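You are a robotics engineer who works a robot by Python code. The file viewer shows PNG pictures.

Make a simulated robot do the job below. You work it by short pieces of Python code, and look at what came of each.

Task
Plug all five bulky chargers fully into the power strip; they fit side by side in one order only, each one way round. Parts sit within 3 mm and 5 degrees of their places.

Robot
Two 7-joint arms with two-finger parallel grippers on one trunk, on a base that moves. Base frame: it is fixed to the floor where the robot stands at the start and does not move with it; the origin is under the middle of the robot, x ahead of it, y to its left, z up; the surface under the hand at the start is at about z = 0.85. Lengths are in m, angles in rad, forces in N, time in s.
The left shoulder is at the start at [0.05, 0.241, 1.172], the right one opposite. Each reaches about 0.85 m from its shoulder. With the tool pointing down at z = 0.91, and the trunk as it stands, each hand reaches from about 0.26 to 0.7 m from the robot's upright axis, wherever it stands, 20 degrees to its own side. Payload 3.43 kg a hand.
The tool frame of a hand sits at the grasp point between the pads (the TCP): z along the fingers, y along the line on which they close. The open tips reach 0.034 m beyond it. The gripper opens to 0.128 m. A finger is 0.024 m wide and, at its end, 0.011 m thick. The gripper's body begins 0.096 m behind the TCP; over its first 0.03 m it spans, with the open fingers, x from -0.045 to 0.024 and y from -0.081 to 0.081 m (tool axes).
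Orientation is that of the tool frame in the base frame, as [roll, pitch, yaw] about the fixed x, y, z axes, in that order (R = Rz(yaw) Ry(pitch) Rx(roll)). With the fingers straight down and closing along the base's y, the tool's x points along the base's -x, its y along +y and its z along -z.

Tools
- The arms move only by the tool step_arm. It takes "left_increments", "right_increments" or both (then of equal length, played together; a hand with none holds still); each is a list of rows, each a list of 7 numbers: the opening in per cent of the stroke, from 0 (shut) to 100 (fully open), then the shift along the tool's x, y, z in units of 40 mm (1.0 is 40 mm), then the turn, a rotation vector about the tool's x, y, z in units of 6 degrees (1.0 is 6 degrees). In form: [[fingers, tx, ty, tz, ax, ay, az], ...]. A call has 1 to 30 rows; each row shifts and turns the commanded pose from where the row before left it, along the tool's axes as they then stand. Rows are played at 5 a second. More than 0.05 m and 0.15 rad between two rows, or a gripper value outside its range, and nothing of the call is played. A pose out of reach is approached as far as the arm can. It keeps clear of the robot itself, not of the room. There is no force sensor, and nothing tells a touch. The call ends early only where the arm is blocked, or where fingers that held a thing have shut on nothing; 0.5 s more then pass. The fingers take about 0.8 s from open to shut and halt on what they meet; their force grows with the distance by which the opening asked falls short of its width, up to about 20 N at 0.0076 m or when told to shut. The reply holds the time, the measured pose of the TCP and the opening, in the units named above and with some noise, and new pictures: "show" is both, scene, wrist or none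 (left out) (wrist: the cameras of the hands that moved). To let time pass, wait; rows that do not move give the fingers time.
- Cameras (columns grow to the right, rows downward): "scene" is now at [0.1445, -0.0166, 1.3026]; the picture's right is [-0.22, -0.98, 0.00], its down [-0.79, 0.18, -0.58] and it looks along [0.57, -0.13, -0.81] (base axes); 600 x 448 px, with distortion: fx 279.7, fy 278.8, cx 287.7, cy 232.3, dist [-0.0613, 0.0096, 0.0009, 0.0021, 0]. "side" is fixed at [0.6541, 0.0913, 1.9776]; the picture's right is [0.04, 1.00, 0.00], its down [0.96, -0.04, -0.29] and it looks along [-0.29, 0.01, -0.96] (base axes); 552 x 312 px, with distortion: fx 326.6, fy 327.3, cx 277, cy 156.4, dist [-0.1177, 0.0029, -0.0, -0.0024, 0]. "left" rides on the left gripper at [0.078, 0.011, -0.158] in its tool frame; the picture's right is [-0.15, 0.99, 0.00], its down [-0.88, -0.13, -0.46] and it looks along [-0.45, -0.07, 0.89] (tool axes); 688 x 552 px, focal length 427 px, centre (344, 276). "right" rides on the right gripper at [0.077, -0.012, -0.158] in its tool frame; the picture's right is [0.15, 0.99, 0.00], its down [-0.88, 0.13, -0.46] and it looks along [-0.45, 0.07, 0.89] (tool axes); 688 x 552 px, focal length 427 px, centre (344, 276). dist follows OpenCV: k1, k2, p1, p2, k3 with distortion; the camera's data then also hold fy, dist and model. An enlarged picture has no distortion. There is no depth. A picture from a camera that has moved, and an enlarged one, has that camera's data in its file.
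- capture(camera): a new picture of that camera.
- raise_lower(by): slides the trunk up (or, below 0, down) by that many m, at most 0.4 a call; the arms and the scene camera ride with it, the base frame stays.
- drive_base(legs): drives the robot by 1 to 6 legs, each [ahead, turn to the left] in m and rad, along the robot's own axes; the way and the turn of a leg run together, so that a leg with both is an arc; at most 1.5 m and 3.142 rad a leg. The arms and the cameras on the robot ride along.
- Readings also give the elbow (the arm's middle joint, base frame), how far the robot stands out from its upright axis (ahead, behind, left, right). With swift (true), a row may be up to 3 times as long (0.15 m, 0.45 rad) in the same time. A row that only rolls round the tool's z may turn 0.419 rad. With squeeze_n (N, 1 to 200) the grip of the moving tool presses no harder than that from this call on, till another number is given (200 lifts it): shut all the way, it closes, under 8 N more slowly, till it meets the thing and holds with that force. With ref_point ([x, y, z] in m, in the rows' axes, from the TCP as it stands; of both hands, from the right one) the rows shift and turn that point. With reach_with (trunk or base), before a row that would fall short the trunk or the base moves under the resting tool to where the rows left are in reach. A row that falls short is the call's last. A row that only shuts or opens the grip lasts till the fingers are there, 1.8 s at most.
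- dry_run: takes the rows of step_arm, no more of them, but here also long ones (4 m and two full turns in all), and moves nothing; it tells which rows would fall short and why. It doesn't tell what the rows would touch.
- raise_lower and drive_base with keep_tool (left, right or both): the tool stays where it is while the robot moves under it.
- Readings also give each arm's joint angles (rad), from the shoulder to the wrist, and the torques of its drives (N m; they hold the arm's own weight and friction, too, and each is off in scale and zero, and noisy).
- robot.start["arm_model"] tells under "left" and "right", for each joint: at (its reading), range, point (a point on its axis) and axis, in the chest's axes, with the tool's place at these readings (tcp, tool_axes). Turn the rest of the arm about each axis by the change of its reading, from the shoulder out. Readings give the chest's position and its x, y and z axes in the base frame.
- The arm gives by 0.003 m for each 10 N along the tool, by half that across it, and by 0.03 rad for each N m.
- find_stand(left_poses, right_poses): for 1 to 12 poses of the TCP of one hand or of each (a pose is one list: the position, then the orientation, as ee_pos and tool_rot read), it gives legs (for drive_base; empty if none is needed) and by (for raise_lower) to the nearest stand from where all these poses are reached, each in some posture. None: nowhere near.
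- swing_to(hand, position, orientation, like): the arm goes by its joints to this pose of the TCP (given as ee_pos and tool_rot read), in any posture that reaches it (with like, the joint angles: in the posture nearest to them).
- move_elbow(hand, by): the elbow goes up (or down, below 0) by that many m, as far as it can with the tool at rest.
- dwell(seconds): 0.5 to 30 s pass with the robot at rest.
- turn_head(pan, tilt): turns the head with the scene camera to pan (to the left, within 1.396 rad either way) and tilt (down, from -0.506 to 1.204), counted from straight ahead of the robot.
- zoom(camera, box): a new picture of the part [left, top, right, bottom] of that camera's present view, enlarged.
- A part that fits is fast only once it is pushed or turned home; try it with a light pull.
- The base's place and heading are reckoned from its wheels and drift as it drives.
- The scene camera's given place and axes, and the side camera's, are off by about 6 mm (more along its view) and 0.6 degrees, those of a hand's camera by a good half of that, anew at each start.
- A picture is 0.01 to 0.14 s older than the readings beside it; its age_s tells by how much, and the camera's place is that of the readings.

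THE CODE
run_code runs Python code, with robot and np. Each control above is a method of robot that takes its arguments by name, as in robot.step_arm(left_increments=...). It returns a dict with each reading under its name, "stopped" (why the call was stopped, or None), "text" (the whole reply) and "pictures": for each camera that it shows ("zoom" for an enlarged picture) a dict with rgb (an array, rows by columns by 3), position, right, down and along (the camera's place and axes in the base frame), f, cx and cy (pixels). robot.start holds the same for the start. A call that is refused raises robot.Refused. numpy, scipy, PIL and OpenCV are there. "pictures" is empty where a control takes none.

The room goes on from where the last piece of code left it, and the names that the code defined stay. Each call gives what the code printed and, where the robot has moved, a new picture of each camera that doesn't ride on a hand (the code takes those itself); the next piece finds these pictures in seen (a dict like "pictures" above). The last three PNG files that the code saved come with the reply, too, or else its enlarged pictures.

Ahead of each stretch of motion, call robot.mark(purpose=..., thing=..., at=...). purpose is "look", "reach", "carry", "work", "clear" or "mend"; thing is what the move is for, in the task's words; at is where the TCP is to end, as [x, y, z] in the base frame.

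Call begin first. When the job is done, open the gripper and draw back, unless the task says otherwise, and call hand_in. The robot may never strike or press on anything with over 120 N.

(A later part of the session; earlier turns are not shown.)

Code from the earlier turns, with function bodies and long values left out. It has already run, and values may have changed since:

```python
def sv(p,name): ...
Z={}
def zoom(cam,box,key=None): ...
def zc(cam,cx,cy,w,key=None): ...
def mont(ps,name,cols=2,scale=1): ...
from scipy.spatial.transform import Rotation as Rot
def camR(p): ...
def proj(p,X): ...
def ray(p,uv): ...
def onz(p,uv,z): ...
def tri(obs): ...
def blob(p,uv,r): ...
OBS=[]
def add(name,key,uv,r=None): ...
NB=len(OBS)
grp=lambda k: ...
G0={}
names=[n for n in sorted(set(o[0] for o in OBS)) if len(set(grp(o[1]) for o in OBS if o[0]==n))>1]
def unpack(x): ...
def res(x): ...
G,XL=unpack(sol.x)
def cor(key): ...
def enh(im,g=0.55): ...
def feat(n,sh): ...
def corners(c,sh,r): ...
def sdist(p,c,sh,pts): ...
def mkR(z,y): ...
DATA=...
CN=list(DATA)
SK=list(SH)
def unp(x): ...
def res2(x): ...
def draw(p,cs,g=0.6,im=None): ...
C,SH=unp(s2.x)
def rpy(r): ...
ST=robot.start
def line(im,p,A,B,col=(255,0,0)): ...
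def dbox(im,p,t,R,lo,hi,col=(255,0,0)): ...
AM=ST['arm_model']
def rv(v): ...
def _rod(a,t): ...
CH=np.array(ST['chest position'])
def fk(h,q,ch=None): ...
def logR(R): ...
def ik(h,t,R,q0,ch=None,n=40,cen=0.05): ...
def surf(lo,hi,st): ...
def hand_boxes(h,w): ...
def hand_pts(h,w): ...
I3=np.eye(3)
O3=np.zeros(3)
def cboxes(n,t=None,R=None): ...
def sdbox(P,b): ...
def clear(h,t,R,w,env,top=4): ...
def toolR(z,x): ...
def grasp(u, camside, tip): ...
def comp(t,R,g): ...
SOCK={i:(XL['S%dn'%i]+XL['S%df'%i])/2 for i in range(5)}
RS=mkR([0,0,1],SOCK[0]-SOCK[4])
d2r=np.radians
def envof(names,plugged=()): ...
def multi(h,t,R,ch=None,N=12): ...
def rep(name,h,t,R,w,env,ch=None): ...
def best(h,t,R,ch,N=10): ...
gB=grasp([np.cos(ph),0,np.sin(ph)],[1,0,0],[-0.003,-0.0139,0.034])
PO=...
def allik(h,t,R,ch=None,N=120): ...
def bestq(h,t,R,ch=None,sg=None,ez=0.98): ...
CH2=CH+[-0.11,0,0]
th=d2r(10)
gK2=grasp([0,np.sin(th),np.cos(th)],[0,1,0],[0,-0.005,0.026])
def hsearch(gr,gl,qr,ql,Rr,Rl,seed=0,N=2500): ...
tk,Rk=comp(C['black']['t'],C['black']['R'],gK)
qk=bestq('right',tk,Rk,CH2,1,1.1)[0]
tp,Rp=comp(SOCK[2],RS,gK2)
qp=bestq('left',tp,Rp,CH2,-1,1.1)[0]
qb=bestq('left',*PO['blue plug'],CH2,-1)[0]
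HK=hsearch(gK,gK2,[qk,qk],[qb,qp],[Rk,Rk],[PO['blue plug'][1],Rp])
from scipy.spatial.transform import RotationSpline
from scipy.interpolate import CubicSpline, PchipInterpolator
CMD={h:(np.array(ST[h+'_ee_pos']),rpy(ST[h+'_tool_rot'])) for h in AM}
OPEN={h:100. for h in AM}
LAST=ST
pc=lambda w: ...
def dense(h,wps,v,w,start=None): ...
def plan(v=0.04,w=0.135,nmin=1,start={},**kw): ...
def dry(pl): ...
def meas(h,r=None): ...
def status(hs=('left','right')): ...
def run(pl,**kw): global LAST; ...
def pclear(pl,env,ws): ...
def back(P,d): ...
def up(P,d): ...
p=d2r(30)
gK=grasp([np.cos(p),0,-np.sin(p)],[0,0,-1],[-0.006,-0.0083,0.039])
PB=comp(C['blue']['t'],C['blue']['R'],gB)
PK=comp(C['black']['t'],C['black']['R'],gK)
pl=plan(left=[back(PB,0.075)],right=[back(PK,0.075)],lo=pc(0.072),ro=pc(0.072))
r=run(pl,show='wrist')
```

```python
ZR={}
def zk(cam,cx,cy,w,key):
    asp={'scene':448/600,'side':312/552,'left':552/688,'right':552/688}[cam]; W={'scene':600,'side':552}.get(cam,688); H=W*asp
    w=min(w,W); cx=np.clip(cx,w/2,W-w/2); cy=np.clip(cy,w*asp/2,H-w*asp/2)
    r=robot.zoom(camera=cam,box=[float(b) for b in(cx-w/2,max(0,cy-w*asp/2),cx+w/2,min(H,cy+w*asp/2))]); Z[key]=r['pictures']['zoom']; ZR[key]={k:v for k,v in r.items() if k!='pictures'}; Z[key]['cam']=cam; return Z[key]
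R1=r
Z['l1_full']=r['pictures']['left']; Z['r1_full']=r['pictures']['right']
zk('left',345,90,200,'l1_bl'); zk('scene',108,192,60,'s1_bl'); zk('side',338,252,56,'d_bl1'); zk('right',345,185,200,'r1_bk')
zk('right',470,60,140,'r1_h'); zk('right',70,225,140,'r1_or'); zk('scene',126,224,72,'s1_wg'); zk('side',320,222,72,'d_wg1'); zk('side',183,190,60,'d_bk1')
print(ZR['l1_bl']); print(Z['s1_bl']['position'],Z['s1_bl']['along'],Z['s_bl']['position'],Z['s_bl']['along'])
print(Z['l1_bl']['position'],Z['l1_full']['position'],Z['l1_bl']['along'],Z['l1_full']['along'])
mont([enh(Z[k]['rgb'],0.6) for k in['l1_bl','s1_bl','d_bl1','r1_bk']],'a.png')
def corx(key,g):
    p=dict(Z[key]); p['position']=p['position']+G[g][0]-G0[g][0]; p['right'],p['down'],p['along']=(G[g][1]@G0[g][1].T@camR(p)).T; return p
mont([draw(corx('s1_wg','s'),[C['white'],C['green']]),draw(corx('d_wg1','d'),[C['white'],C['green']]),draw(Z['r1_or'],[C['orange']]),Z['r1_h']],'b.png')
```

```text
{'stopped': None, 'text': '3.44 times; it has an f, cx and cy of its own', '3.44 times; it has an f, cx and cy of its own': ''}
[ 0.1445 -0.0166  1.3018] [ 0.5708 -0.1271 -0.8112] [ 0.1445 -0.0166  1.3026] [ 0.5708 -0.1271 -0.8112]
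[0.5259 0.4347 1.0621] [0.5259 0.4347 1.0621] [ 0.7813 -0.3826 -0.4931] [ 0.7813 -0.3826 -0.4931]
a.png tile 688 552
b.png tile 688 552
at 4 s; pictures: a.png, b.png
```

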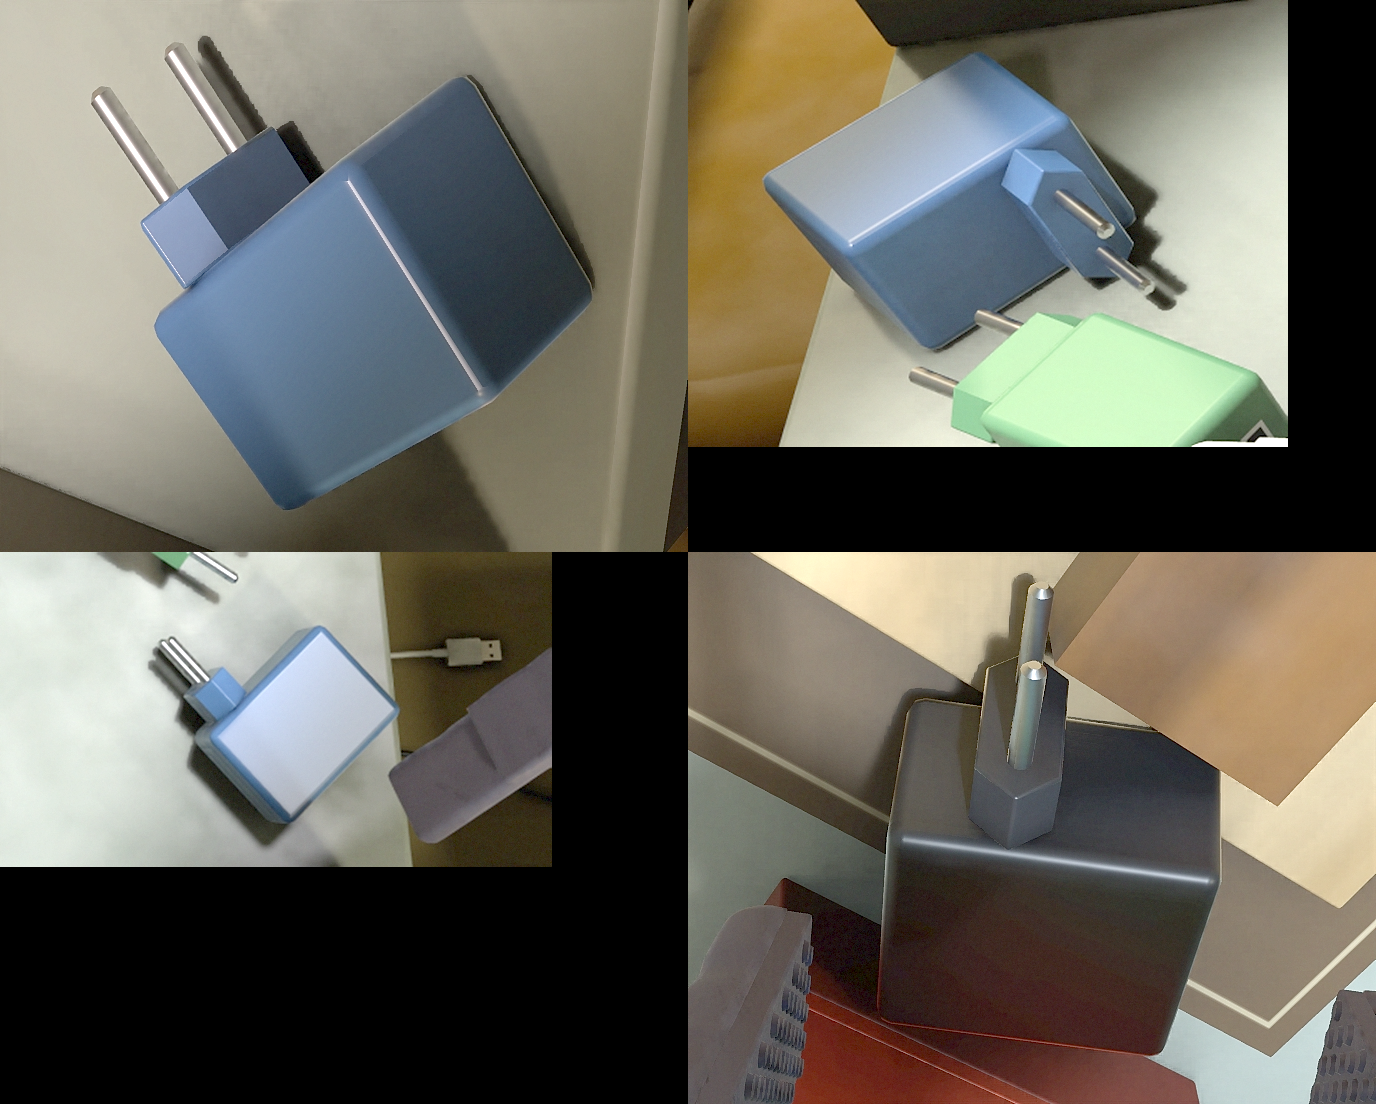

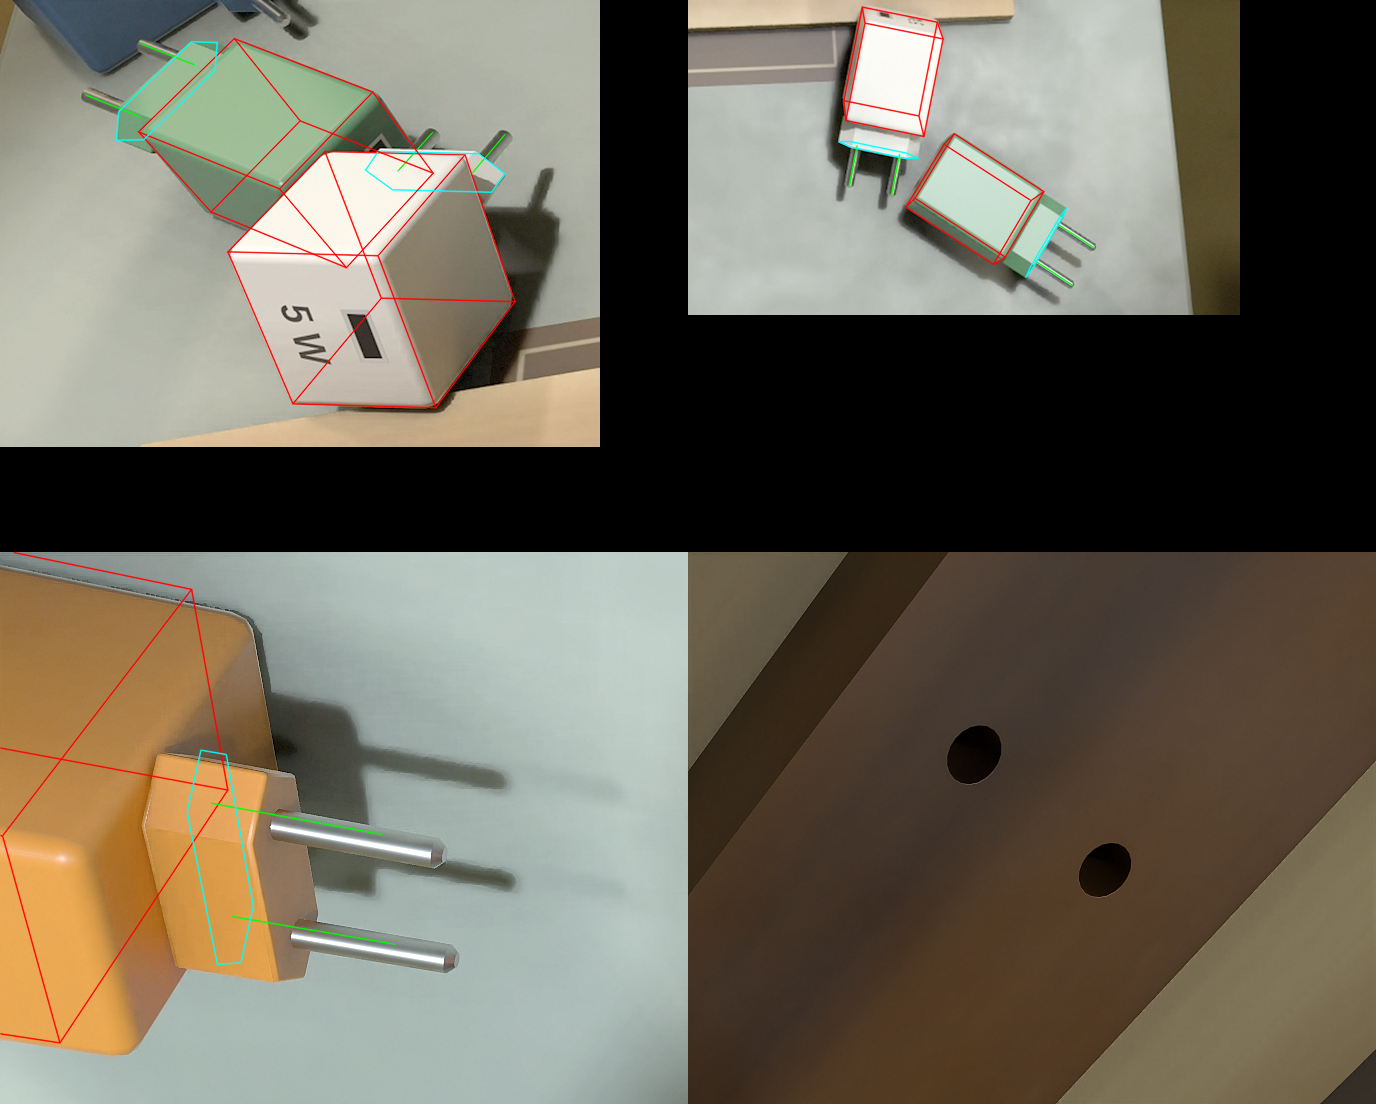

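```python
from scipy.sparse import lil_matrix
for k in Z: Z[k].setdefault('cam',{'s':'scene','d':'side','l':'left','r':'right'}[k[0]])
for k,h,rr in[('l_wg','left',ST),('l1_bl','left',R1),('r_st1','right',ST),('r1_bk','right',R1)]:
    t,R=meas(h,rr); print(k,R.T@(Z[k]['position']-t),logR(R.T@camR(Z[k])))
LM=[(n,k,q,0.3 if i<NB else 1.5) for i,(n,k,q) in enumerate(OBS) if n in names]
def addlm(n,k,uv,r=None):
    LM.append((n,k,blob(Z[k],uv,r) if r else np.array(uv)+0.5,0.4 if r else 1.5))
addlm('R4n','r1_h',(286,202),28); addlm('R4f','r1_h',(417,318),28)
EP={n:dict(c=n,t=C[n]['t'].copy(),R=C[n]['R'].copy(),v=dict(DATA[n]['v'])) for n in CN}
EP['blue0']=EP.pop('blue')
EP['blue']=dict(c='blue',t=np.array([.65,.27,.872]),R=mkR([.7,.7,0],[.7,-.7,0]),v={
'l1_bl':({'tip+':(98,90),'tip-':(173,46),'nv+':(143,224),'ng+':(186,188),'ng-':(275,127)},[(370,136),(440,91),(485,100),(580,258),(570,323),(510,385),(450,424),(320,494),(262,483),(170,356),(172,300)]),
's1_bl':({'tip+':(419,232),'tip-':(460,286),'nv+':(343,167)},[(100,160),(265,62),(320,71),(370,108),(400,146),(438,202),(100,211),(215,332),(270,338),(360,281)]),
'd_bl1':({'tip+':(172,87),'tip-':(163,90)},[(300,85),(335,88),(385,142),(380,180),(310,253),(260,258),(210,206),(265,120)])})
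EP['black']['v']['r1_bk']=({'tip+':(346,116),'tip-':(354,37),'nv+':(329,244),'nf+':(288,216),'ng+':(371,221)},[(212,180),(200,270),(194,380),(191,450),(230,475),(440,501),(490,460),(525,350),(533,300),(531,230),(260,151),(420,171)])
EP['orange']['v']['r1_or']=({'tip-':(444,304),'tip+':(458,409),'nf-':(249,293),'nf+':(276,430),'nv+':(305,426),'nv-':(267,220)},[(20,21),(220,59),(262,110),(276,200),(160,455),(100,500),(20,487)])
CAMS=['scene','side','left','right']; ME={c:np.zeros(6) for c in CAMS}
_cr={}
def camR(p):
    if 'Rm' in p: return p['Rm']
    M=np.array([p['right'],p['down'],p['along']],float).T
    u,s,vt=np.linalg.svd(M); return u@vt
DRIFT={0:np.zeros(3)}; STAND=0
def cc(p,me=None,dr=None):
    p=Z[p] if isinstance(p,str) else p
    m=(me or ME)[p['cam']]; R=camR(p); q=dict(p); o=p['position']+R@m[:3]; R=R@rv(m[3:])
    if p['cam']!='side' and p.get('stand',0):
        d=(dr or DRIFT)[p['stand']]; Rz=rv([0,0,d[2]]); o=Rz@o+[d[0],d[1],0]; R=Rz@R
    q['position']=o; q['Rm']=R; q['right'],q['down'],q['along']=R.T; return q
def BA(verbose=True):
    global SH
    par={}
    for c in CAMS: par['m',c]=ME[c]
    for s in DRIFT:
        if s: par['dr',s]=DRIFT[s]
    for n in XL: par['x',n]=XL[n]
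    for n in CN: par['s',n]=np.array([C[n][k] for k in 'dabh'])
    for e in EP: par['e',e]=np.r_[EP[e]['t'],0,0,0]
    par['sh',0]=np.array([SH[k] for k in SK])
    blocks=[]
    def camof(k,P):
        p=Z[k]; s=p.get('stand',0) if p['cam']!='side' else 0
        return cc(p,{p['cam']:P['m',p['cam']]},{s:P['dr',s]} if s else None)
    def camdeps(k):
        p=Z[k]; s=p.get('stand',0) if p['cam']!='side' else 0
        return [('m',p['cam'])]+([('dr',s)] if s else [])
    for k in sorted(set(o[1] for o in LM)):
        ob=[o for o in LM if o[1]==k]
        blocks.append((k,camdeps(k)+[('x',o[0]) for o in ob],lambda P,k=k,ob=ob:((proj(camof(k,P),np.array([P['x',o[0]] for o in ob]))-np.array([o[2] for o in ob]))/np.array([o[3] for o in ob])[:,None]).ravel()))
    def fe(P,e,k):
        E=EP[e]; sh=dict(zip(SK,P['sh',0])); c=dict(zip('dabh',P['s',E['c']])); c['t']=P['e',e][:3]; c['R']=rv(P['e',e][3:])@E['R']; p=camof(k,P); fs,sil=E['v'][k]; r=[]
        for f,uv in fs.items(): r+=list(proj(p,c['R']@feat(f,sh)+c['t'])[0]-uv-0.5)
        if len(sil): r+=list(sdist(p,c,sh,np.array(sil)+0.5))
        return np.array(r)/1.5
    for e in EP:
        for k in EP[e]['v']: blocks.append((e+':'+k,camdeps(k)+[('e',e),('s',EP[e]['c']),('sh',0)],lambda P,e=e,k=k:fe(P,e,k)))
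    for c in CAMS: blocks.append(('p'+c,[('m',c)],lambda P,c=c:P['m',c]/np.array([.005,.005,.007,.008,.008,.008])/(1 if c[0]=='s' else .6)))
    for s in DRIFT:
        if s: blocks.append(('pdr',[('dr',s)],lambda P,s=s:P['dr',s]/0.01))
    for c in 'SRBC':
        ns=[('x',n) for n in XL if n[0]==c]
        blocks.append(('lev'+c,ns,lambda P,ns=ns,c=c:(lambda z:(z-z.mean())/(0.0001 if c in 'SR' else 0.0005))(np.array([P[n][2] for n in ns]))))
    keys=list(par); off=dict(zip(keys,np.r_[0,np.cumsum([len(par[k]) for k in keys])])); N=sum(len(v) for v in par.values())
    for it in range(8):
        Js=[];rs=[]
        for nm,deps,f in blocks:
            r0=f(par); J=np.zeros((len(r0),N))
            for d in deps:
                for i in range(len(par[d])):
                    P=dict(par); v=par[d].copy(); v[i]+=1e-6; P[d]=v; J[:,off[d]+i]=(f(P)-r0)/1e-6
            w=(1+r0**2/2)**-0.25 if it>2 and nm[0]!='p' else np.ones(len(r0))
            Js.append(J*w[:,None]); rs.append(r0*w)
        J=np.vstack(Js); r=np.concatenate(rs); H=J.T@J+np.eye(N)*1; dx=-np.linalg.solve(H,J.T@r)
        par={k:par[k]+dx[off[k]:off[k]+len(par[k])] for k in keys}
    sd=np.sqrt(np.diag(np.linalg.inv(H)))
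    for c in CAMS: ME[c]=par['m',c]; print(c,np.round(ME[c]*1000,1),'+-',np.round(sd[off['m',c]:off['m',c]+6]*1000,1))
    for s in DRIFT:
        if s: DRIFT[s]=par['dr',s]; print('drift',s,DRIFT[s]*1000)
    for n in XL: XL[n]=par['x',n]
    SH=dict(zip(SK,par['sh',0]))
    for e in EP: EP[e]['t']=par['e',e][:3]; EP[e]['R']=rv(par['e',e][3:])@EP[e]['R']; par['e',e]=np.r_[EP[e]['t'],0,0,0]
    for n in CN:
        C[n].update(zip('dabh',par['s',n])); C[n]['t']=EP[n]['t']; C[n]['R']=EP[n]['R']
        if verbose: print(n,np.round(par['s',n]*1000,1),C[n]['t'],'zmin',round((corners(C[n],SH,SH['r'])@C[n]['R'].T+C[n]['t'])[:,2].min()-SH['r'],4))
    print(np.round(par['sh',0]*1000,1),'worst',sorted([(round(float(np.sqrt(np.mean(f(par)**2))),1),nm) for nm,d,f in blocks])[::-1][:6])
    global RS
    for i in range(5): SOCK[i]=(XL['S%dn'%i]+XL['S%df'%i])/2
    RS=mkR([0,0,1],SOCK[0]-SOCK[4]); print('S0',SOCK[0],'S4',SOCK[4])
BA(); print(C['blue']['R'].T)
```

```text
l_wg [ 0.0784  0.0134 -0.1608] [-0.3502 -0.4062  1.682 ]
l1_bl [ 0.0783  0.0117 -0.16  ] [-0.3501 -0.4066  1.6801]
r_st1 [ 0.0766 -0.0112 -0.1599] [-0.3893 -0.3374  1.3958]
r1_bk [ 0.0759 -0.0105 -0.1582] [-0.3884 -0.3349  1.3945]
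scene [-6.1 -1.1  0.   2.3 -4.  -3.7] +- [0.4 0.9 0.8 1.2 1.  1.3]
side [ 1.5  5.6 -4.5  8.  -2.6  3.3] +- [1.8 2.4 0.9 2.2 1.5 1.4]
left [-0.4 -0.5  6.8  1.8 -3.4 -1.5] +- [1.1 0.8 1.2 1.8 1.4 1.3]
right [ -3.3  -1.7   0.2   0.4 -10.2   1.8] +- [0.4 0.8 0.9 1.2 1.  1.3]
orange [35.1 31.3 20.  36. ] [ 0.2809 -0.3484  0.8808] zmin 0.8496
white [36.1 31.7 14.  45.3] [0.5472 0.2017 0.8759] zmin 0.8503
green [35.  27.3  9.  47.4] [0.5906 0.2723 0.876 ] zmin 0.8482
blue [36.8 41.9 14.1 39.7] [0.6437 0.2688 0.868 ] zmin 0.8489
black [36.3 36.1 20.4 51.6] [ 0.3997 -0.2024  0.8823] zmin 0.8502
[11.8  2.5 19.1 18.  12.1  6.7] worst [(1.8, 'blue:s1_bl'), (1.5, 'white:d_wg'), (1.4, 'blue:d_bl1'), (1.4, 'black:r1_bk'), (1.2, 'blue0:s_bl'), (1.1, 'orange:s_or')]
S0 [0.2723 0.1413 0.8992] S4 [ 0.2712 -0.069   0.8992]
[[-0.0031  0.0115  0.9999]
 [ 0.638  -0.77    0.0108]
 [ 0.77    0.638  -0.0049]]
at 4 s; pictures: none, as the robot has not moved
```

```python
dz=-0.004
ENV={'table':(O3,I3,[.17,-.9,.80],[.74,.341,.850]),'panel':(O3,I3,[.738,-.9,.80],[.775,.341,1.28]),'board':(O3,I3,[.207,-.211,.84],[.488,.271,.862]),
 'rail':(O3,I3,[.396,-.191,.84],[.446,.250,.885]),'strip':(O3,I3,[.243,-.096,.84],[.300,.158,.8992]),'guests':(O3,I3,[.243,.1575,.84],[.301,.199,.933]),'tenA':(O3,I3,[.242,-.138,.84],[.30,-.096,.932]),
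 'box':(O3,I3,[.388,-.394,.84],[.504,-.268,1.057]),'knobs':(O3,I3,[.37,-.355,.87],[.39,-.308,1.02])}
print({k:XL[k] for k in XL if k[0] in 'BC'})
p=d2r(15); gB=grasp([np.cos(p),0,-np.sin(p)],[0,0,-1],[-0.007,-0.0139,0.033])
PB=comp(C['blue']['t'],C['blue']['R'],gB); print(PB,clear('left',*PB,0.072,envof(CN)),bestq('left',*PB,CH,-1))
qb=bestq('left',*PB,CH,-1)[0]; qr=np.array(LAST['right_joint angles'])
HB={}
for side in(1,-1):
    g=grasp([0,0,1],[0,side,0],[0,-0.003,0.018]); P=comp(SOCK[3],RS,g); q=bestq('right',*P,CH2,1,1.1); print('side',side,q)
    HB[side]=hsearch(g,gB,[qr,q[0]],[qb,np.array([1.8,.34,-1.5,1.36,2.2,-1.35,-1.88])],[CMD['right'][1],P[1]],[PB[1],HK[0][2]@gK2[1]])
```

```text
{'Bfm': array([ 0.4862, -0.2106,  0.8613]), 'Bfp': array([0.488 , 0.2696, 0.8612]), 'Bnp': array([0.2085, 0.2711, 0.8616]), 'Cfm': array([ 0.4445, -0.1903,  0.8849]), 'Cfp': array([0.4464, 0.2494, 0.8849]), 'Cnp': array([0.3988, 0.2498, 0.8849])}
(array([0.6534, 0.2952, 0.8936]), array([[-0.743 , -0.638 ,  0.2023],
       [-0.6192,  0.77  ,  0.154 ],
       [-0.254 , -0.0108, -0.9671]])) [(7.1, 'tip+', 'table'), (8.0, 'tip+', 'blue'), (8.0, 'tip-', 'blue'), (8.0, 'tip-', 'table')] (array([ 1.6 ,  0.5 , -1.83,  0.97,  1.49, -1.27,  1.21]), 0.73, array([0.33, 0.37, 1.17]))
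side 1 (array([ 1.9 ,  0.27, -1.87,  1.85, -1.31,  1.29, -0.07]), 0.66, array([ 0.23, -0.31,  1.26]))
9.28 [ 0.3515 -0.0071  1.0637] 
 [[ 0.3127  0.7784  0.5443]
 [-0.9081  0.413  -0.0688]
 [-0.2784 -0.4728  0.8361]]
    [ 1.8   0.68 -1.39  1.96 -1.44  1.24 -1.4 ] 0.55 [ 0.19 -0.42  1.23] [-0.2784 -0.4728  0.8361] [-0.9081  0.413  -0.0688]
    [ 1.22  0.45 -0.94  1.27  2.3  -1.46 -1.26] 0.55 [0.21 0.36 1.08] [0.3741 0.8743 0.3094] [ 0.1879  0.2552 -0.9484]
9.36 [ 0.3394 -0.0261  1.0476] 
 [[ 0.3678  0.7871  0.4952]
 [-0.9     0.4353 -0.0234]
 [-0.234  -0.437   0.8685]]
    [ 1.79  0.72 -1.41  1.98 -1.41  1.28 -1.38] 0.53 [ 0.18 -0.43  1.23] [-0.234  -0.437   0.8685] [-0.9     0.4353 -0.0234]
    [ 1.16  0.4  -0.94  1.25  2.32 -1.45 -1.26] 0.55 [0.21 0.35 1.07] [0.4159 0.8734 0.2535] [ 0.1308  0.2184 -0.9671]
9.28 [ 0.3454 -0.0236  1.1   ] 
 [[ 0.3002  0.7903  0.5341]
 [-0.9038  0.4147 -0.1057]
 [-0.3051 -0.451   0.8388]]
    [ 1.9   0.71 -1.38  1.96 -1.37  1.29 -1.41] 0.55 [ 0.17 -0.43  1.26] [-0.3051 -0.451   0.8388] [-0.9038  0.4147 -0.1057]
    [ 1.27  0.43 -0.93  1.31  2.31 -1.42 -1.21] 0.55 [0.22 0.35 1.1 ] [0.3689 0.8801 0.2988] [ 0.217   0.2311 -0.9484]
side -1 (array([ 2.33,  0.02, -2.33,  1.85, -0.8 ,  0.85,  2.78]), 0.22, array([ 0.18, -0.23,  1.37]))
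11.47 [ 0.4    -0.0539  1.1   ] 
 [[ 0.0135  0.761   0.6486]
 [-0.9706  0.1659 -0.1744]
 [-0.2403 -0.6272  0.7408]]
    [ 1.91  0.85 -1.56  1.77 -1.1   1.07  1.02] 0.75 [ 0.15 -0.46  1.24] [-0.2403 -0.6272  0.7408] [ 0.9706 -0.1659  0.1744]
    [ 1.52  0.49 -1.27  1.38  2.3  -1.04 -1.11] 0.56 [0.22 0.37 1.16] [0.0753 0.8974 0.4348] [ 0.2286  0.4089 -0.8835]
11.47 [ 0.4    -0.0819  1.1   ] 
 [[ 0.0238  0.7765  0.6297]
 [-0.9761  0.1542 -0.1533]
 [-0.2162 -0.6109  0.7616]]
    [ 1.95  0.88 -1.61  1.73 -1.03  1.13  0.94] 0.79 [ 0.14 -0.47  1.25] [-0.2162 -0.6109  0.7616] [ 0.9761 -0.1542  0.1533]
    [ 1.5   0.42 -1.25  1.34  2.27 -1.01 -1.07] 0.59 [0.23 0.35 1.16] [0.0789 0.9082 0.4111] [ 0.2026  0.3891 -0.8986]
11.48 [ 0.4    -0.0022  1.1   ] 
 [[ 0.0609  0.7543  0.6537]
 [-0.9673  0.2062 -0.1477]
 [-0.2462 -0.6233  0.7422]]
    [ 2.01  0.71 -1.69  1.75 -1.09  0.95  1.16] 0.76 [ 0.17 -0.43  1.28] [-0.2462 -0.6233  0.7422] [ 0.9673 -0.2062  0.1477]
    [ 1.44  0.54 -1.12  1.34  2.27 -1.24 -1.14] 0.6 [0.21 0.39 1.14] [0.1226 0.8899 0.4393] [ 0.2221  0.4068 -0.8861]
at 4 s; pictures: none, as the robot has not moved
```

```python
pl=plan(v=0.025,left=[back(PB,0.055),back(PB,0.025),PB],lo=pc(0.074))
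pclear(pl,envof(CN),dict(left=.074)); r=dry(pl)
if 'every row' in r['text']:
    robot.mark(purpose='reach',thing='blue charger',at=[float(x) for x in PB[0]])
    r=run(pl,show='wrist'); p=r['pictures']['left']; p['cam']='left'
    zk('scene',108,185,80,'s2_bl'); zk('side',338,252,70,'d_bl2')
    mont([draw(cc(p),[C['blue']]),draw(cc('s2_bl'),[C['blue']])],'a.png')
```

```text
left [(7.1, 'tip+', 'table', 10), (9.0, 'tip+', 'blue', 9), (9.0, 'tip-', 'blue', 8)]
11 rows: every row is in reach
left [0.6552 0.2959 0.8929] err mm [ 1.8  0.7 -0.7] mrad [ 1.6 -4.1 -0.6] w 0.0744 
  q [1.194, 0.426, -0.916, 0.983, 0.78, -1.618, 1.052] tau [15.83, 1.06, 4.25, 4.09, -0.28, 0.08, 0.0] el [0.3216, 0.3533, 1.0788]
t 6.3 stopped None chest [0.0007, -0.0009, 1.1732]
a.png tile 688 552
at 6 s; pictures: scene, side, a.png
```

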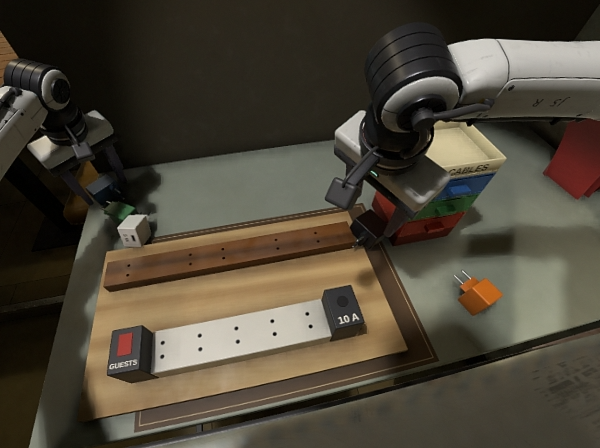

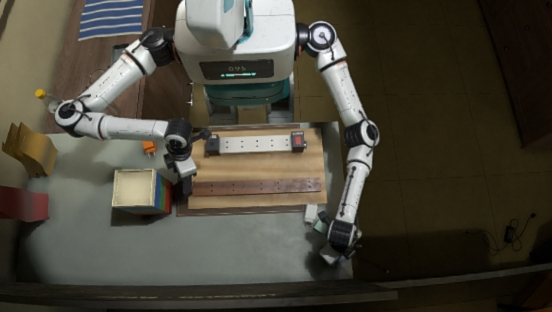

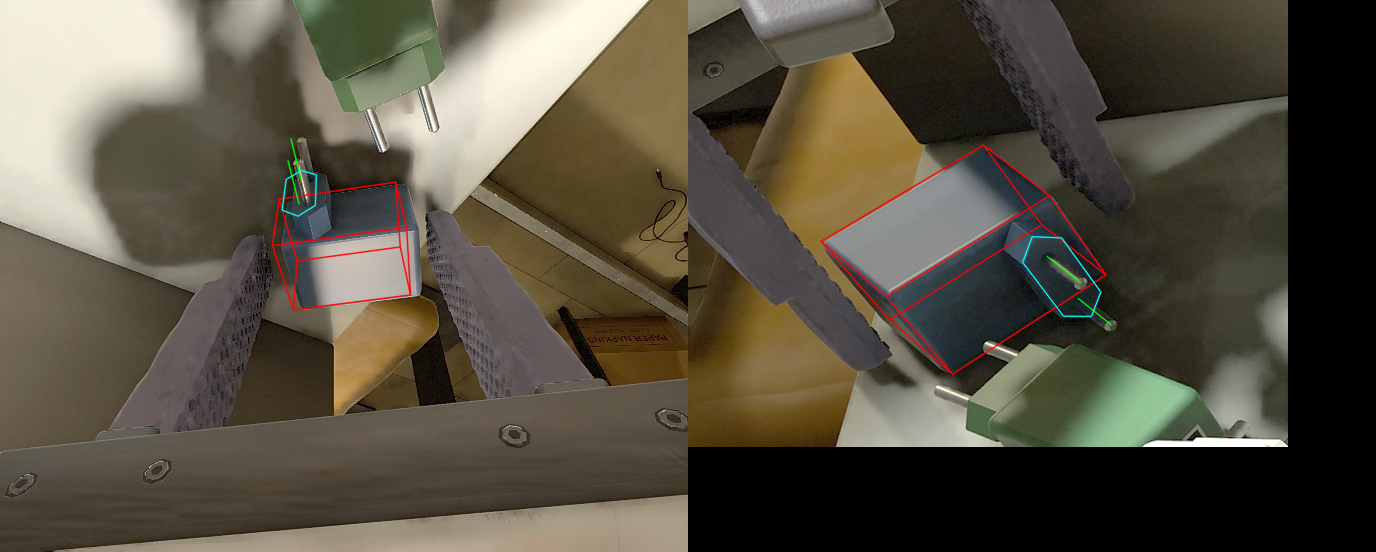

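```python
R2=LAST
zk('left',350,222,240,'l2_bl'); zk('left',375,80,200,'l2_gr')
def grip(h,o,n=1,**kw):
    global LAST
    r=robot.step_arm(**{h+'_increments':[[float(o),0,0,0,0,0,0]]*n},**kw); LAST=r; OPEN[h]=o; status([h]); return r
r=grip('left',0)
zk('left',350,222,240,'l3_bl')
mont([enh(Z[k]['rgb'],0.6) for k in['l2_bl','l2_gr','l3_bl']],'a.png')
```

```text
left [0.6528 0.2945 0.8941] err mm [-0.6 -0.7  0.5] mrad [ 0.9 -4.7 -0.8] w 0.0557 
  q [1.194, 0.428, -0.915, 0.983, 0.78, -1.618, 1.051] tau [15.73, 1.05, 4.42, 3.72, -0.25, 0.09, -0.01] el [0.3216, 0.3533, 1.0788]
t 7.8 stopped None chest [0.0007, -0.0009, 1.1732]
a.png tile 688 552
at 8 s; pictures: scene, side, a.png
```

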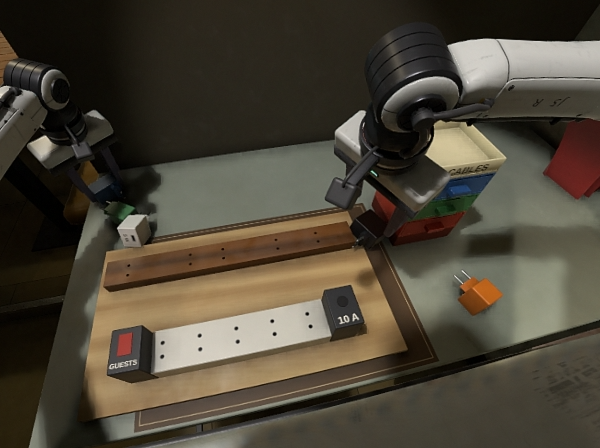

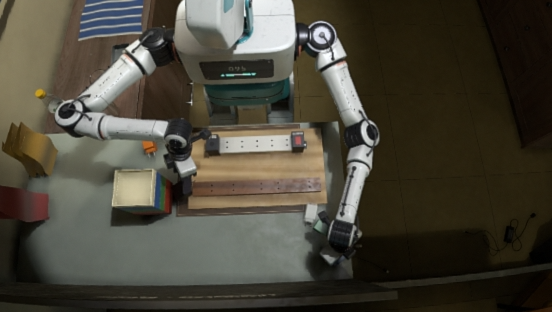

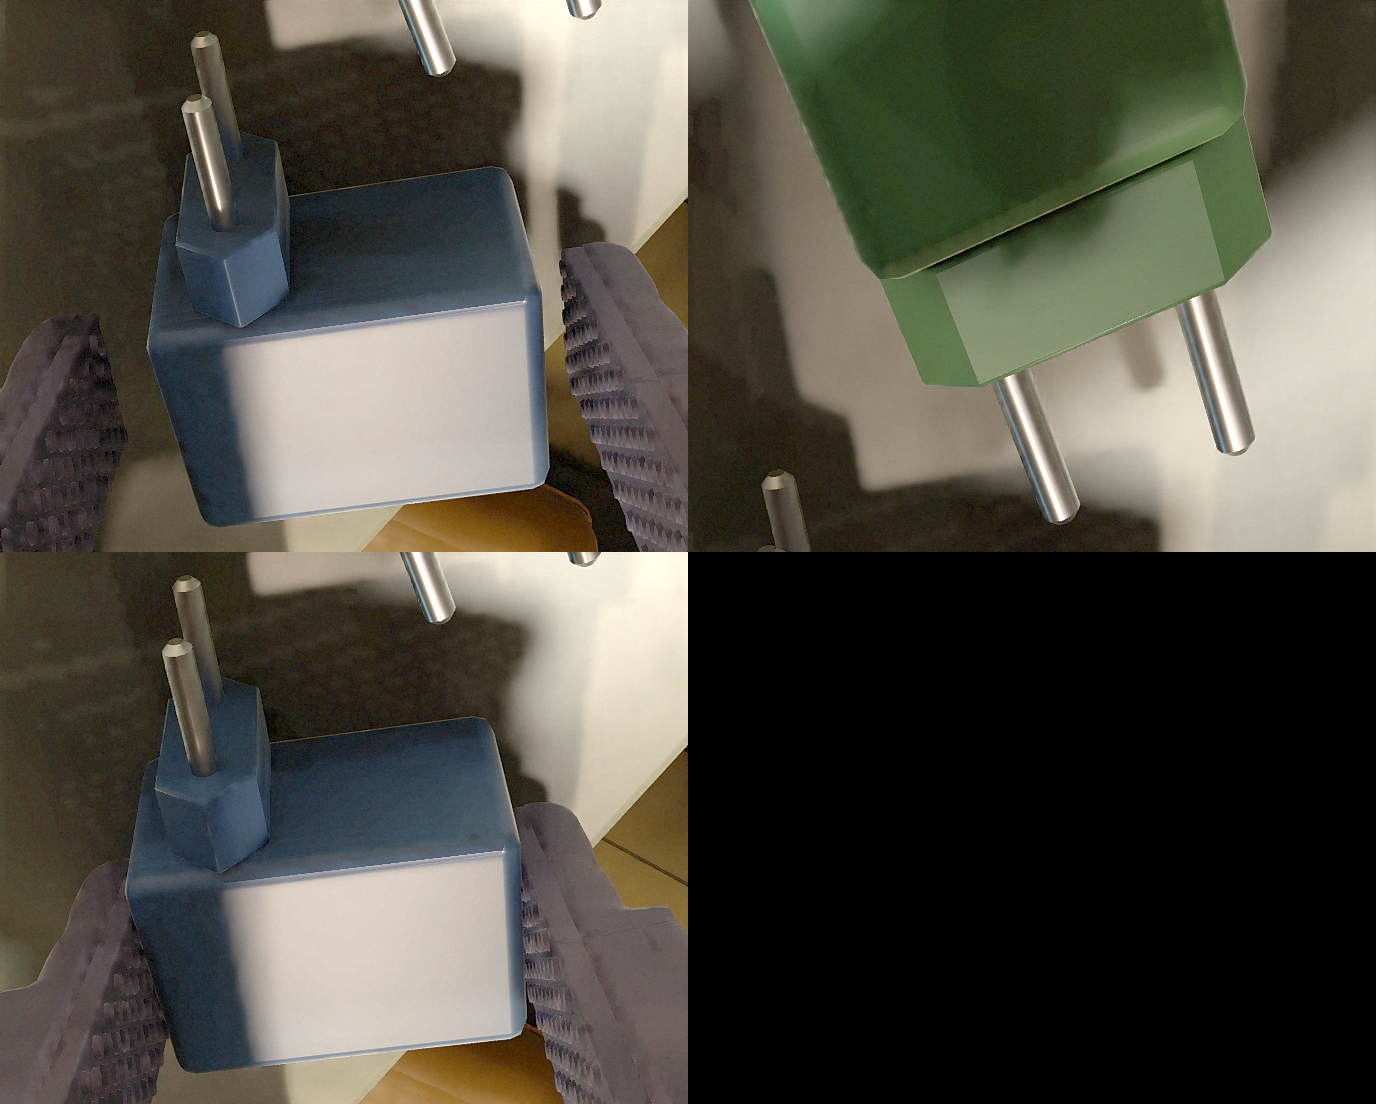

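```python
R3=LAST
print(Z['l2_bl']['position'],Z['l3_bl']['position'],Z['l2_bl']['along'],Z['l3_bl']['along'])
for i in range(3):
    r=robot.capture(camera='left'); print(r['pictures']['left']['position'],r['pictures']['left']['along'],list(r.keys()))
for k,h,rr in[('l_wg','left',ST),('l1_bl','left',R1),('l2_bl','left',R2),('l3_bl','left',R3),('r_st1','right',ST),('r1_bk','right',R1)]:
    t,R=meas(h,rr); t2,Rr=fk(h,rr[h+'_joint angles'],rr['chest position'])[:2]; print(k,R.T@(Z[k]['position']-t),logR(R.T@camR(Z[k])),Rr.T@(Z[k]['position']-t2),logR(Rr.T@camR(Z[k])))
EP['blue']['v']['l2_bl']=({'tip+':(196,97),'tip-':(204,34),'nv+':(225,259),'nf+':(176,244),'ng+':(277,228),'ng-':(277,141)},[(330,190),(470,168),(518,200),(537,280),(544,340),(549,460),(500,493),(250,523),(192,490),(155,375),(152,310),(163,240)])
EP['green']['v']['l2_gr']=({'tip+':(376,521),'tip-':(549,453),'nv+':(235,384),'nf+':(291,384),'nf-':(537,281),'nv-':(583,236)},[(76,30),(160,230),(531,15),(553,65)])
BA()
```

```text
[0.5536 0.2314 1.0289] [0.5547 0.2322 1.0284] [ 0.561   0.3655 -0.7428] [ 0.5634  0.3654 -0.741 ]
[0.5547 0.2322 1.0284] [ 0.5634  0.3654 -0.741 ] ['stopped', 'text', 'taken', 'pictures']
[0.5547 0.2322 1.0284] [ 0.5634  0.3654 -0.741 ] ['stopped', 'text', 'taken', 'pictures']
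[0.5547 0.2322 1.0284] [ 0.5634  0.3654 -0.741 ] ['stopped', 'text', 'taken', 'pictures']
l_wg [ 0.0784  0.0134 -0.1608] [-0.3502 -0.4062  1.682 ] [ 0.0774  0.0128 -0.1601] [-0.3488 -0.4054  1.6826]
l1_bl [ 0.0783  0.0117 -0.16  ] [-0.3501 -0.4066  1.6801] [ 0.0786  0.0119 -0.1604] [-0.3516 -0.4066  1.681 ]
l2_bl [ 0.0802  0.0134 -0.1624] [-0.3501 -0.4057  1.6837] [ 0.0787  0.0138 -0.1596] [-0.3488 -0.4027  1.6819]
l3_bl [ 0.0767  0.0128 -0.1597] [-0.3514 -0.4081  1.6829] [ 0.0783  0.0129 -0.1588] [-0.3488 -0.4063  1.682 ]
r_st1 [ 0.0766 -0.0112 -0.1599] [-0.3893 -0.3374  1.3958] [ 0.0767 -0.0107 -0.1598] [-0.39   -0.3371  1.3978]
r1_bk [ 0.0759 -0.0105 -0.1582] [-0.3884 -0.3349  1.3945] [ 0.0777 -0.0108 -0.1594] [-0.3897 -0.3366  1.3964]
scene [-5.9 -2.9 -2.1  0.7 -6.1 -6.5] +- [0.4 0.7 0.4 1.1 0.7 0.8]
side [ 3.4  5.6 -4.1 10.2 -4.1 -0.2] +- [1.7 2.4 0.8 2.1 1.5 0.8]
left [-2.3  0.   3.1  4.  -1.1 -4.5] +- [0.6 0.5 0.3 1.1 1.1 1. ]
right [-2.9 -0.2 -2.3  2.  -8.3 -1.3] +- [0.3 0.6 0.5 1.1 0.7 0.8]
orange [35.2 31.4 20.2 36.1] [ 0.2813 -0.3473  0.8839] zmin 0.8526
white [36.3 31.6 14.3 45.3] [0.5447 0.2025 0.8793] zmin 0.854
green [35.4 26.1 10.1 47.8] [0.588  0.2728 0.8792] zmin 0.8518
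blue [36.8 42.  14.4 39.8] [0.6402 0.2696 0.8717] zmin 0.8531
black [36.7 36.1 20.4 51.6] [ 0.3992 -0.2009  0.8858] zmin 0.8535
[11.8  3.  19.1 17.8 12.1  6.8] worst [(2.0, 'blue:s1_bl'), (1.8, 'blue:d_bl1'), (1.5, 'white:d_wg'), (1.5, 'black:r1_bk'), (1.2, 'green:l_wg'), (1.2, 'green:l2_gr')]
S0 [0.2709 0.1413 0.903 ] S4 [ 0.2706 -0.0683  0.903 ]
at 8 s; pictures: none, as the robot has not moved
```

```python
import inspect
NS={}
def skey(p): return (p['cam'],)+tuple(np.round(p['position'],4))
def cc(p,me=None,dr=None,ns=None):
    p=Z[p] if isinstance(p,str) else p
    m=(me or ME)[p['cam']]+(ns if ns is not None else NS.get(skey(p),0)); R=camR(p); q=dict(p); o=p['position']+R@m[:3]; R=R@rv(m[3:])
    if p['cam']!='side' and p.get('stand',0):
        d=(dr or DRIFT)[p['stand']]; Rz=rv([0,0,d[2]]); o=Rz@o+[d[0],d[1],0]; R=Rz@R
    q['position']=o; q['Rm']=R; q['right'],q['down'],q['along']=R.T; return q
def BA(verbose=True):
    global SH,RS
    par={}
    for c in CAMS: par['m',c]=ME[c]
    for s in DRIFT:
        if s: par['dr',s]=DRIFT[s]
    for n in XL: par['x',n]=XL[n]
    for n in CN: par['s',n]=np.array([C[n][k] for k in 'dabh'])
    for e in EP: par['e',e]=np.r_[EP[e]['t'],0,0,0]
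    par['sh',0]=np.array([SH[k] for k in SK])
    blocks=[]
    def camof(k,P):
        p=Z[k]; s=p.get('stand',0) if p['cam']!='side' else 0
        return cc(p,{p['cam']:P['m',p['cam']]},{s:P['dr',s]} if s else None,P['n',skey(p)])
    def camdeps(k):
        p=Z[k]; s=p.get('stand',0) if p['cam']!='side' else 0; n=('n',skey(p))
        if n not in par:
            par[n]=NS.get(n[1],np.zeros(6)); sg=np.array([.0006]*3+[.0015]*3)*{'side':.01,'scene':.6}.get(p['cam'],1)
            blocks.append(('pn'+k,[n],lambda P,n=n,sg=sg:P[n]/sg))
        return [('m',p['cam']),n]+([('dr',s)] if s else [])
    for k in sorted(set(o[1] for o in LM)):
        ob=[o for o in LM if o[1]==k]
        blocks.append((k,camdeps(k)+[('x',o[0]) for o in ob],lambda P,k=k,ob=ob:((proj(camof(k,P),np.array([P['x',o[0]] for o in ob]))-np.array([o[2] for o in ob]))/np.array([o[3] for o in ob])[:,None]).ravel()))
    def fe(P,e,k):
        E=EP[e]; sh=dict(zip(SK,P['sh',0])); c=dict(zip('dabh',P['s',E['c']])); c['t']=P['e',e][:3]; c['R']=rv(P['e',e][3:])@E['R']; p=camof(k,P); fs,sil=E['v'][k]; r=[]
        for f,uv in fs.items(): r+=list(proj(p,c['R']@feat(f,sh)+c['t'])[0]-uv-0.5)
        if len(sil): r+=list(sdist(p,c,sh,np.array(sil)+0.5))
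        return np.array(r)/1.5
    for e in EP:
        for k in EP[e]['v']: blocks.append((e+':'+k,camdeps(k)+[('e',e),('s',EP[e]['c']),('sh',0)],lambda P,e=e,k=k:fe(P,e,k)))
    for c in CAMS: blocks.append(('p'+c,[('m',c)],lambda P,c=c:P['m',c]/np.array([.004,.004,.006,.006,.006,.006])/(1 if c[0]=='s' else .6)))
    for s in DRIFT:
        if s: blocks.append(('pdr',[('dr',s)],lambda P,s=s:P['dr',s]/0.01))
    for c in 'SRBC':
        ns=[('x',n) for n in XL if n[0]==c]
        blocks.append(('lev'+c,ns,lambda P,ns=ns,c=c:(lambda z:(z-z.mean())/(0.0001 if c in 'SR' else 0.0005))(np.array([P[n][2] for n in ns]))))
    keys=list(par); off=dict(zip(keys,np.r_[0,np.cumsum([len(par[k]) for k in keys])])); N=sum(len(v) for v in par.values())
    for it in range(6):
        Js=[];rs=[]
        for nm,deps,f in blocks:
            r0=f(par); J=np.zeros((len(r0),N))
            for d in deps:
                for i in range(len(par[d])):
                    P=dict(par); v=par[d].copy(); v[i]+=1e-6; P[d]=v; J[:,off[d]+i]=(f(P)-r0)/1e-6
            w=(1+r0**2/2)**-0.25 if it>1 and nm[0]!='p' else np.ones(len(r0))
            Js.append(J*w[:,None]); rs.append(r0*w)
        J=np.vstack(Js); r=np.concatenate(rs); H=J.T@J+np.eye(N)*1; dx=-np.linalg.solve(H,J.T@r)
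        par={k:par[k]+dx[off[k]:off[k]+len(par[k])] for k in keys}
    sd=np.sqrt(np.diag(np.linalg.inv(H)))
    for c in CAMS: ME[c]=par['m',c]; print(c,np.round(ME[c]*1000,1),'+-',np.round(sd[off['m',c]:off['m',c]+6]*1000,1))
    for k in keys:
        if k[0]=='n': NS[k[1]]=par[k]
    for s in DRIFT:
        if s: DRIFT[s]=par['dr',s]; print('drift',s,DRIFT[s]*1000)
    for n in XL: XL[n]=par['x',n]
    SH=dict(zip(SK,par['sh',0]))
    for e in EP: EP[e]['t']=par['e',e][:3]; EP[e]['R']=rv(par['e',e][3:])@EP[e]['R']; par['e',e]=np.r_[EP[e]['t'],0,0,0]
    for n in CN:
        C[n].update(zip('dabh',par['s',n])); C[n]['t']=EP[n]['t']; C[n]['R']=EP[n]['R']
        if verbose: print(n,np.round(par['s',n]*1000,1),C[n]['t'],'zmin',round((corners(C[n],SH,SH['r'])@C[n]['R'].T+C[n]['t'])[:,2].min()-SH['r'],4))
    print(np.round(par['sh',0]*1000,1),'worst',sorted([(round(float(np.sqrt(np.mean(f(par)**2))),1),nm) for nm,d,f in blocks])[::-1][:6])
    for i in range(5): SOCK[i]=(XL['S%dn'%i]+XL['S%df'%i])/2
    RS=mkR([0,0,1],SOCK[0]-SOCK[4]); print('S0',SOCK[0],'S4',SOCK[4])
BA()
for k in ENV: ENV[k][3][2]+=0.003
def henv(h,t,R,w): return {h[0]+'_'+n:(t,R,*b) for n,b in hand_boxes(h,w).items()}
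def both_clear(pl,ws,held=None):
    n=len(list(pl.values())[0]['T']); o=[]
    for i in range(n):
        P={h:(pl[h]['T'][i],pl[h]['R'][i]) if h in pl else CMD[h] for h in AM}
        o.append(clear('left',*P['left'],ws['left'],henv('right',*P['right'],ws['right']),1)[0]+(i,))
        if held:
            h,nm,g=held; oh='left' if h=='right' else 'right'; Rc=P[h][1]@g[1].T; tc=P[h][0]-Rc@g[0]
            o.append(clear(oh,*P[oh],ws[oh],cboxes(nm,tc,Rc),1)[0]+(i,))
    print('hands',sorted(o)[:4])
gB2=grasp([0,0,1],[0,1,0],[0,-0.002,0.016])
RH=HB[1][1][2]; tH=np.array([0.34+0.11,-0.02,1.035])
HL=comp(tH,RH,gB); HR=comp(tH,RH,gB2)
mid=(PB[0]+[-0.02,-0.02,0.075],PB[1])
pl=plan(v=0.035,left=[up(PB,0.03),mid,HL],right=[back(CMD['right'],0.04),back(HR,0.062)],ro=pc(0.056))
pclear(pl,envof(['white','green','black','orange']),dict(left=.056,right=.072)); both_clear(pl,dict(left=.056,right=.056),('left','blue',gB)); r=dry(pl)
print(bestq('right',*back(HR,0.062),CH,1),bestq('left',*HL,CH,-1))
```

```text
scene [-5.8 -2.1 -1.9  2.9 -6.  -5.8] +- [0.9 1.1 1.1 1.6 1.2 1.4]
side [ 1.4  1.8 -3.4  6.5 -2.6  0.4] +- [1.8 2.4 1.5 2.1 1.5 1.3]
left [-2.5 -0.3  3.5  1.6 -1.8 -3.9] +- [0.9 1.  1.  1.9 1.8 1.7]
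right [-2.7 -0.5 -2.6 -0.9 -7.8 -0.1] +- [0.8 1.  1.1 1.8 1.5 1.5]
orange [35.4 31.2 20.1 35.8] [ 0.2814 -0.3463  0.8853] zmin 0.854
white [36.3 31.5 14.4 45.3] [0.5452 0.202  0.8802] zmin 0.8549
green [35.1 26.1 10.3 47.8] [0.5885 0.2723 0.88  ] zmin 0.8527
blue [36.8 41.9 14.3 39.7] [0.6407 0.2693 0.8717] zmin 0.8531
black [36.8 36.  20.4 51.6] [ 0.3994 -0.2009  0.8867] zmin 0.8544
[11.8  3.1 19.1 17.7 12.   6.8] worst [(2.0, 'blue:s1_bl'), (1.6, 'blue:d_bl1'), (1.5, 'white:d_wg'), (1.4, 'black:r1_bk'), (1.2, 'green:l_wg'), (1.2, 'green:l2_gr')]
S0 [0.2715 0.141  0.9032] S4 [ 0.2711 -0.0684  0.9032]
left [(17.8, 'tip+', 'table', 0), (42.4, 'tip+', 'green_pins', 1), (48.4, 'tip+', 'green_pins', 2)]
right [(32.8, 'tip-', 'box', 0), (35.5, 'tip-', 'box', 1), (39.1, 'tip-', 'box', 2)]
hands [(28.0, 'tip+', 'blue', 25), (29.2, 'tip+', 'blue', 24), (34.3, 'tip+', 'blue', 23), (40.7, 'tip-', 'r_tip+', 25)]
26 rows: every row is in reach
(array([ 2.39,  0.73, -1.98,  1.99, -0.99,  0.99, -1.58]), 0.53, array([ 0.22, -0.43,  1.34])) (array([ 1.14,  0.41, -0.94,  1.25,  2.31, -1.46, -1.29]), 0.55, array([0.32, 0.35, 1.06]))
at 8 s; pictures: scene, side
```

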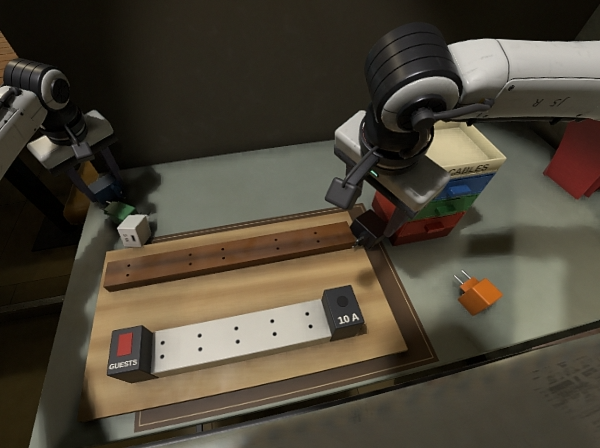

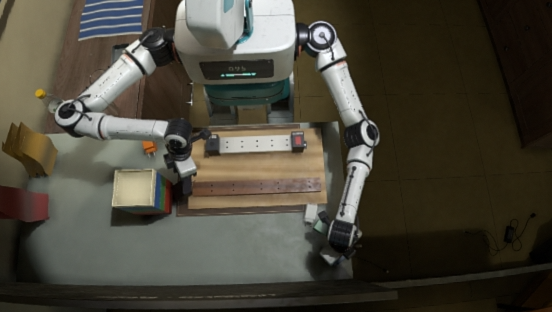

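```python
robot.mark(purpose='carry',thing='blue charger',at=[float(x) for x in HL[0]-[0.11,0,0]])
r=run(pl); R4=LAST
zk('left',350,222,240,'l4_bl')
if not r['stopped'] and r['left_gripper_width']>0.05:
    r=robot.drive_base(legs=[[-0.11,0]]); LAST=r; R5=r; print(r['text'])
STAND=1; DRIFT[1]=np.zeros(3)
_zk=zk
def zk(cam,cx,cy,w,key):
    p=_zk(cam,cx,cy,w,key); p['stand']=STAND; return p
def cap(cam,key):
    p=robot.capture(camera=cam)['pictures'][cam]; p['cam']=cam; p['stand']=STAND; Z[key]=p; return p
mont([enh(cap('left','l5')['rgb'],.7),enh(cap('right','r5')['rgb'],.7)],'a.png')
```

```text
left [ 0.4645 -0.0159  1.0704] err mm [-1.9  0.4  1.3] mrad [ 4.9 -0.4  2.6] w 0.0557 
  q [0.974, 0.244, -0.555, 1.257, 1.979, -1.655, -1.154] tau [13.92, -0.72, 4.55, 4.54, 1.21, 0.43, -0.11] el [0.3125, 0.3063, 1.0183]
right [ 0.4248 -0.0691  1.1326] err mm [-0.8  0.7  0.3] mrad [-3.  -0.3 -0.1] w 0.0563 
  q [1.761, 0.742, -1.227, 1.984, -1.358, 1.436, -1.382] tau [9.87, -0.32, 7.24, -1.74, -0.23, -0.57, 0.19] el [0.2846, -0.4361, 1.2255]
t 13.5 stopped None chest [0.0006, -0.0009, 1.1735]
clock: 15.0
left_ee_pos: [0.353, -0.0149, 1.0712]
left_tool_rot: [3.046, 1.31, 1.028]
left_gripper_width: 0.0557
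left_joint angles: [0.976, 0.243, -0.555, 1.253, 1.979, -1.656, -1.157]
left_joint torques: [14.22, 0.03, 4.07, 4.83, 1.02, 0.62, 0.01]
left_elbow: [0.1991, 0.3048, 1.0157]
right_ee_pos: [0.312, -0.0699, 1.1334]
right_tool_rot: [2.626, 0.025, 2.691]
right_gripper_width: 0.0563
right_joint angles: [1.761, 0.744, -1.227, 1.986, -1.358, 1.436, -1.382]
right_joint torques: [9.06, -0.79, 6.55, -2.29, -0.16, -0.46, 0.17]
right_elbow: [0.1764, -0.4333, 1.2251]
trunk travel left (down, up): [-0.344, 0.057]
robot x, y, heading: [-0.1128, 0.0008, 0.002]
stands out: [0.62, 0.28, 0.375, 0.504]
chest position: [-0.1119, -0.0006, 1.1725]
chest axes: [[1.0, 0.0011, 0.0002], [-0.0011, 1.0, 0.0], [-0.0002, 0.0, 1.0]]
head pan, tilt: [-0.22, 0.946]
a.png tile 688 552
at 15 s; pictures: scene, side, a.png
```

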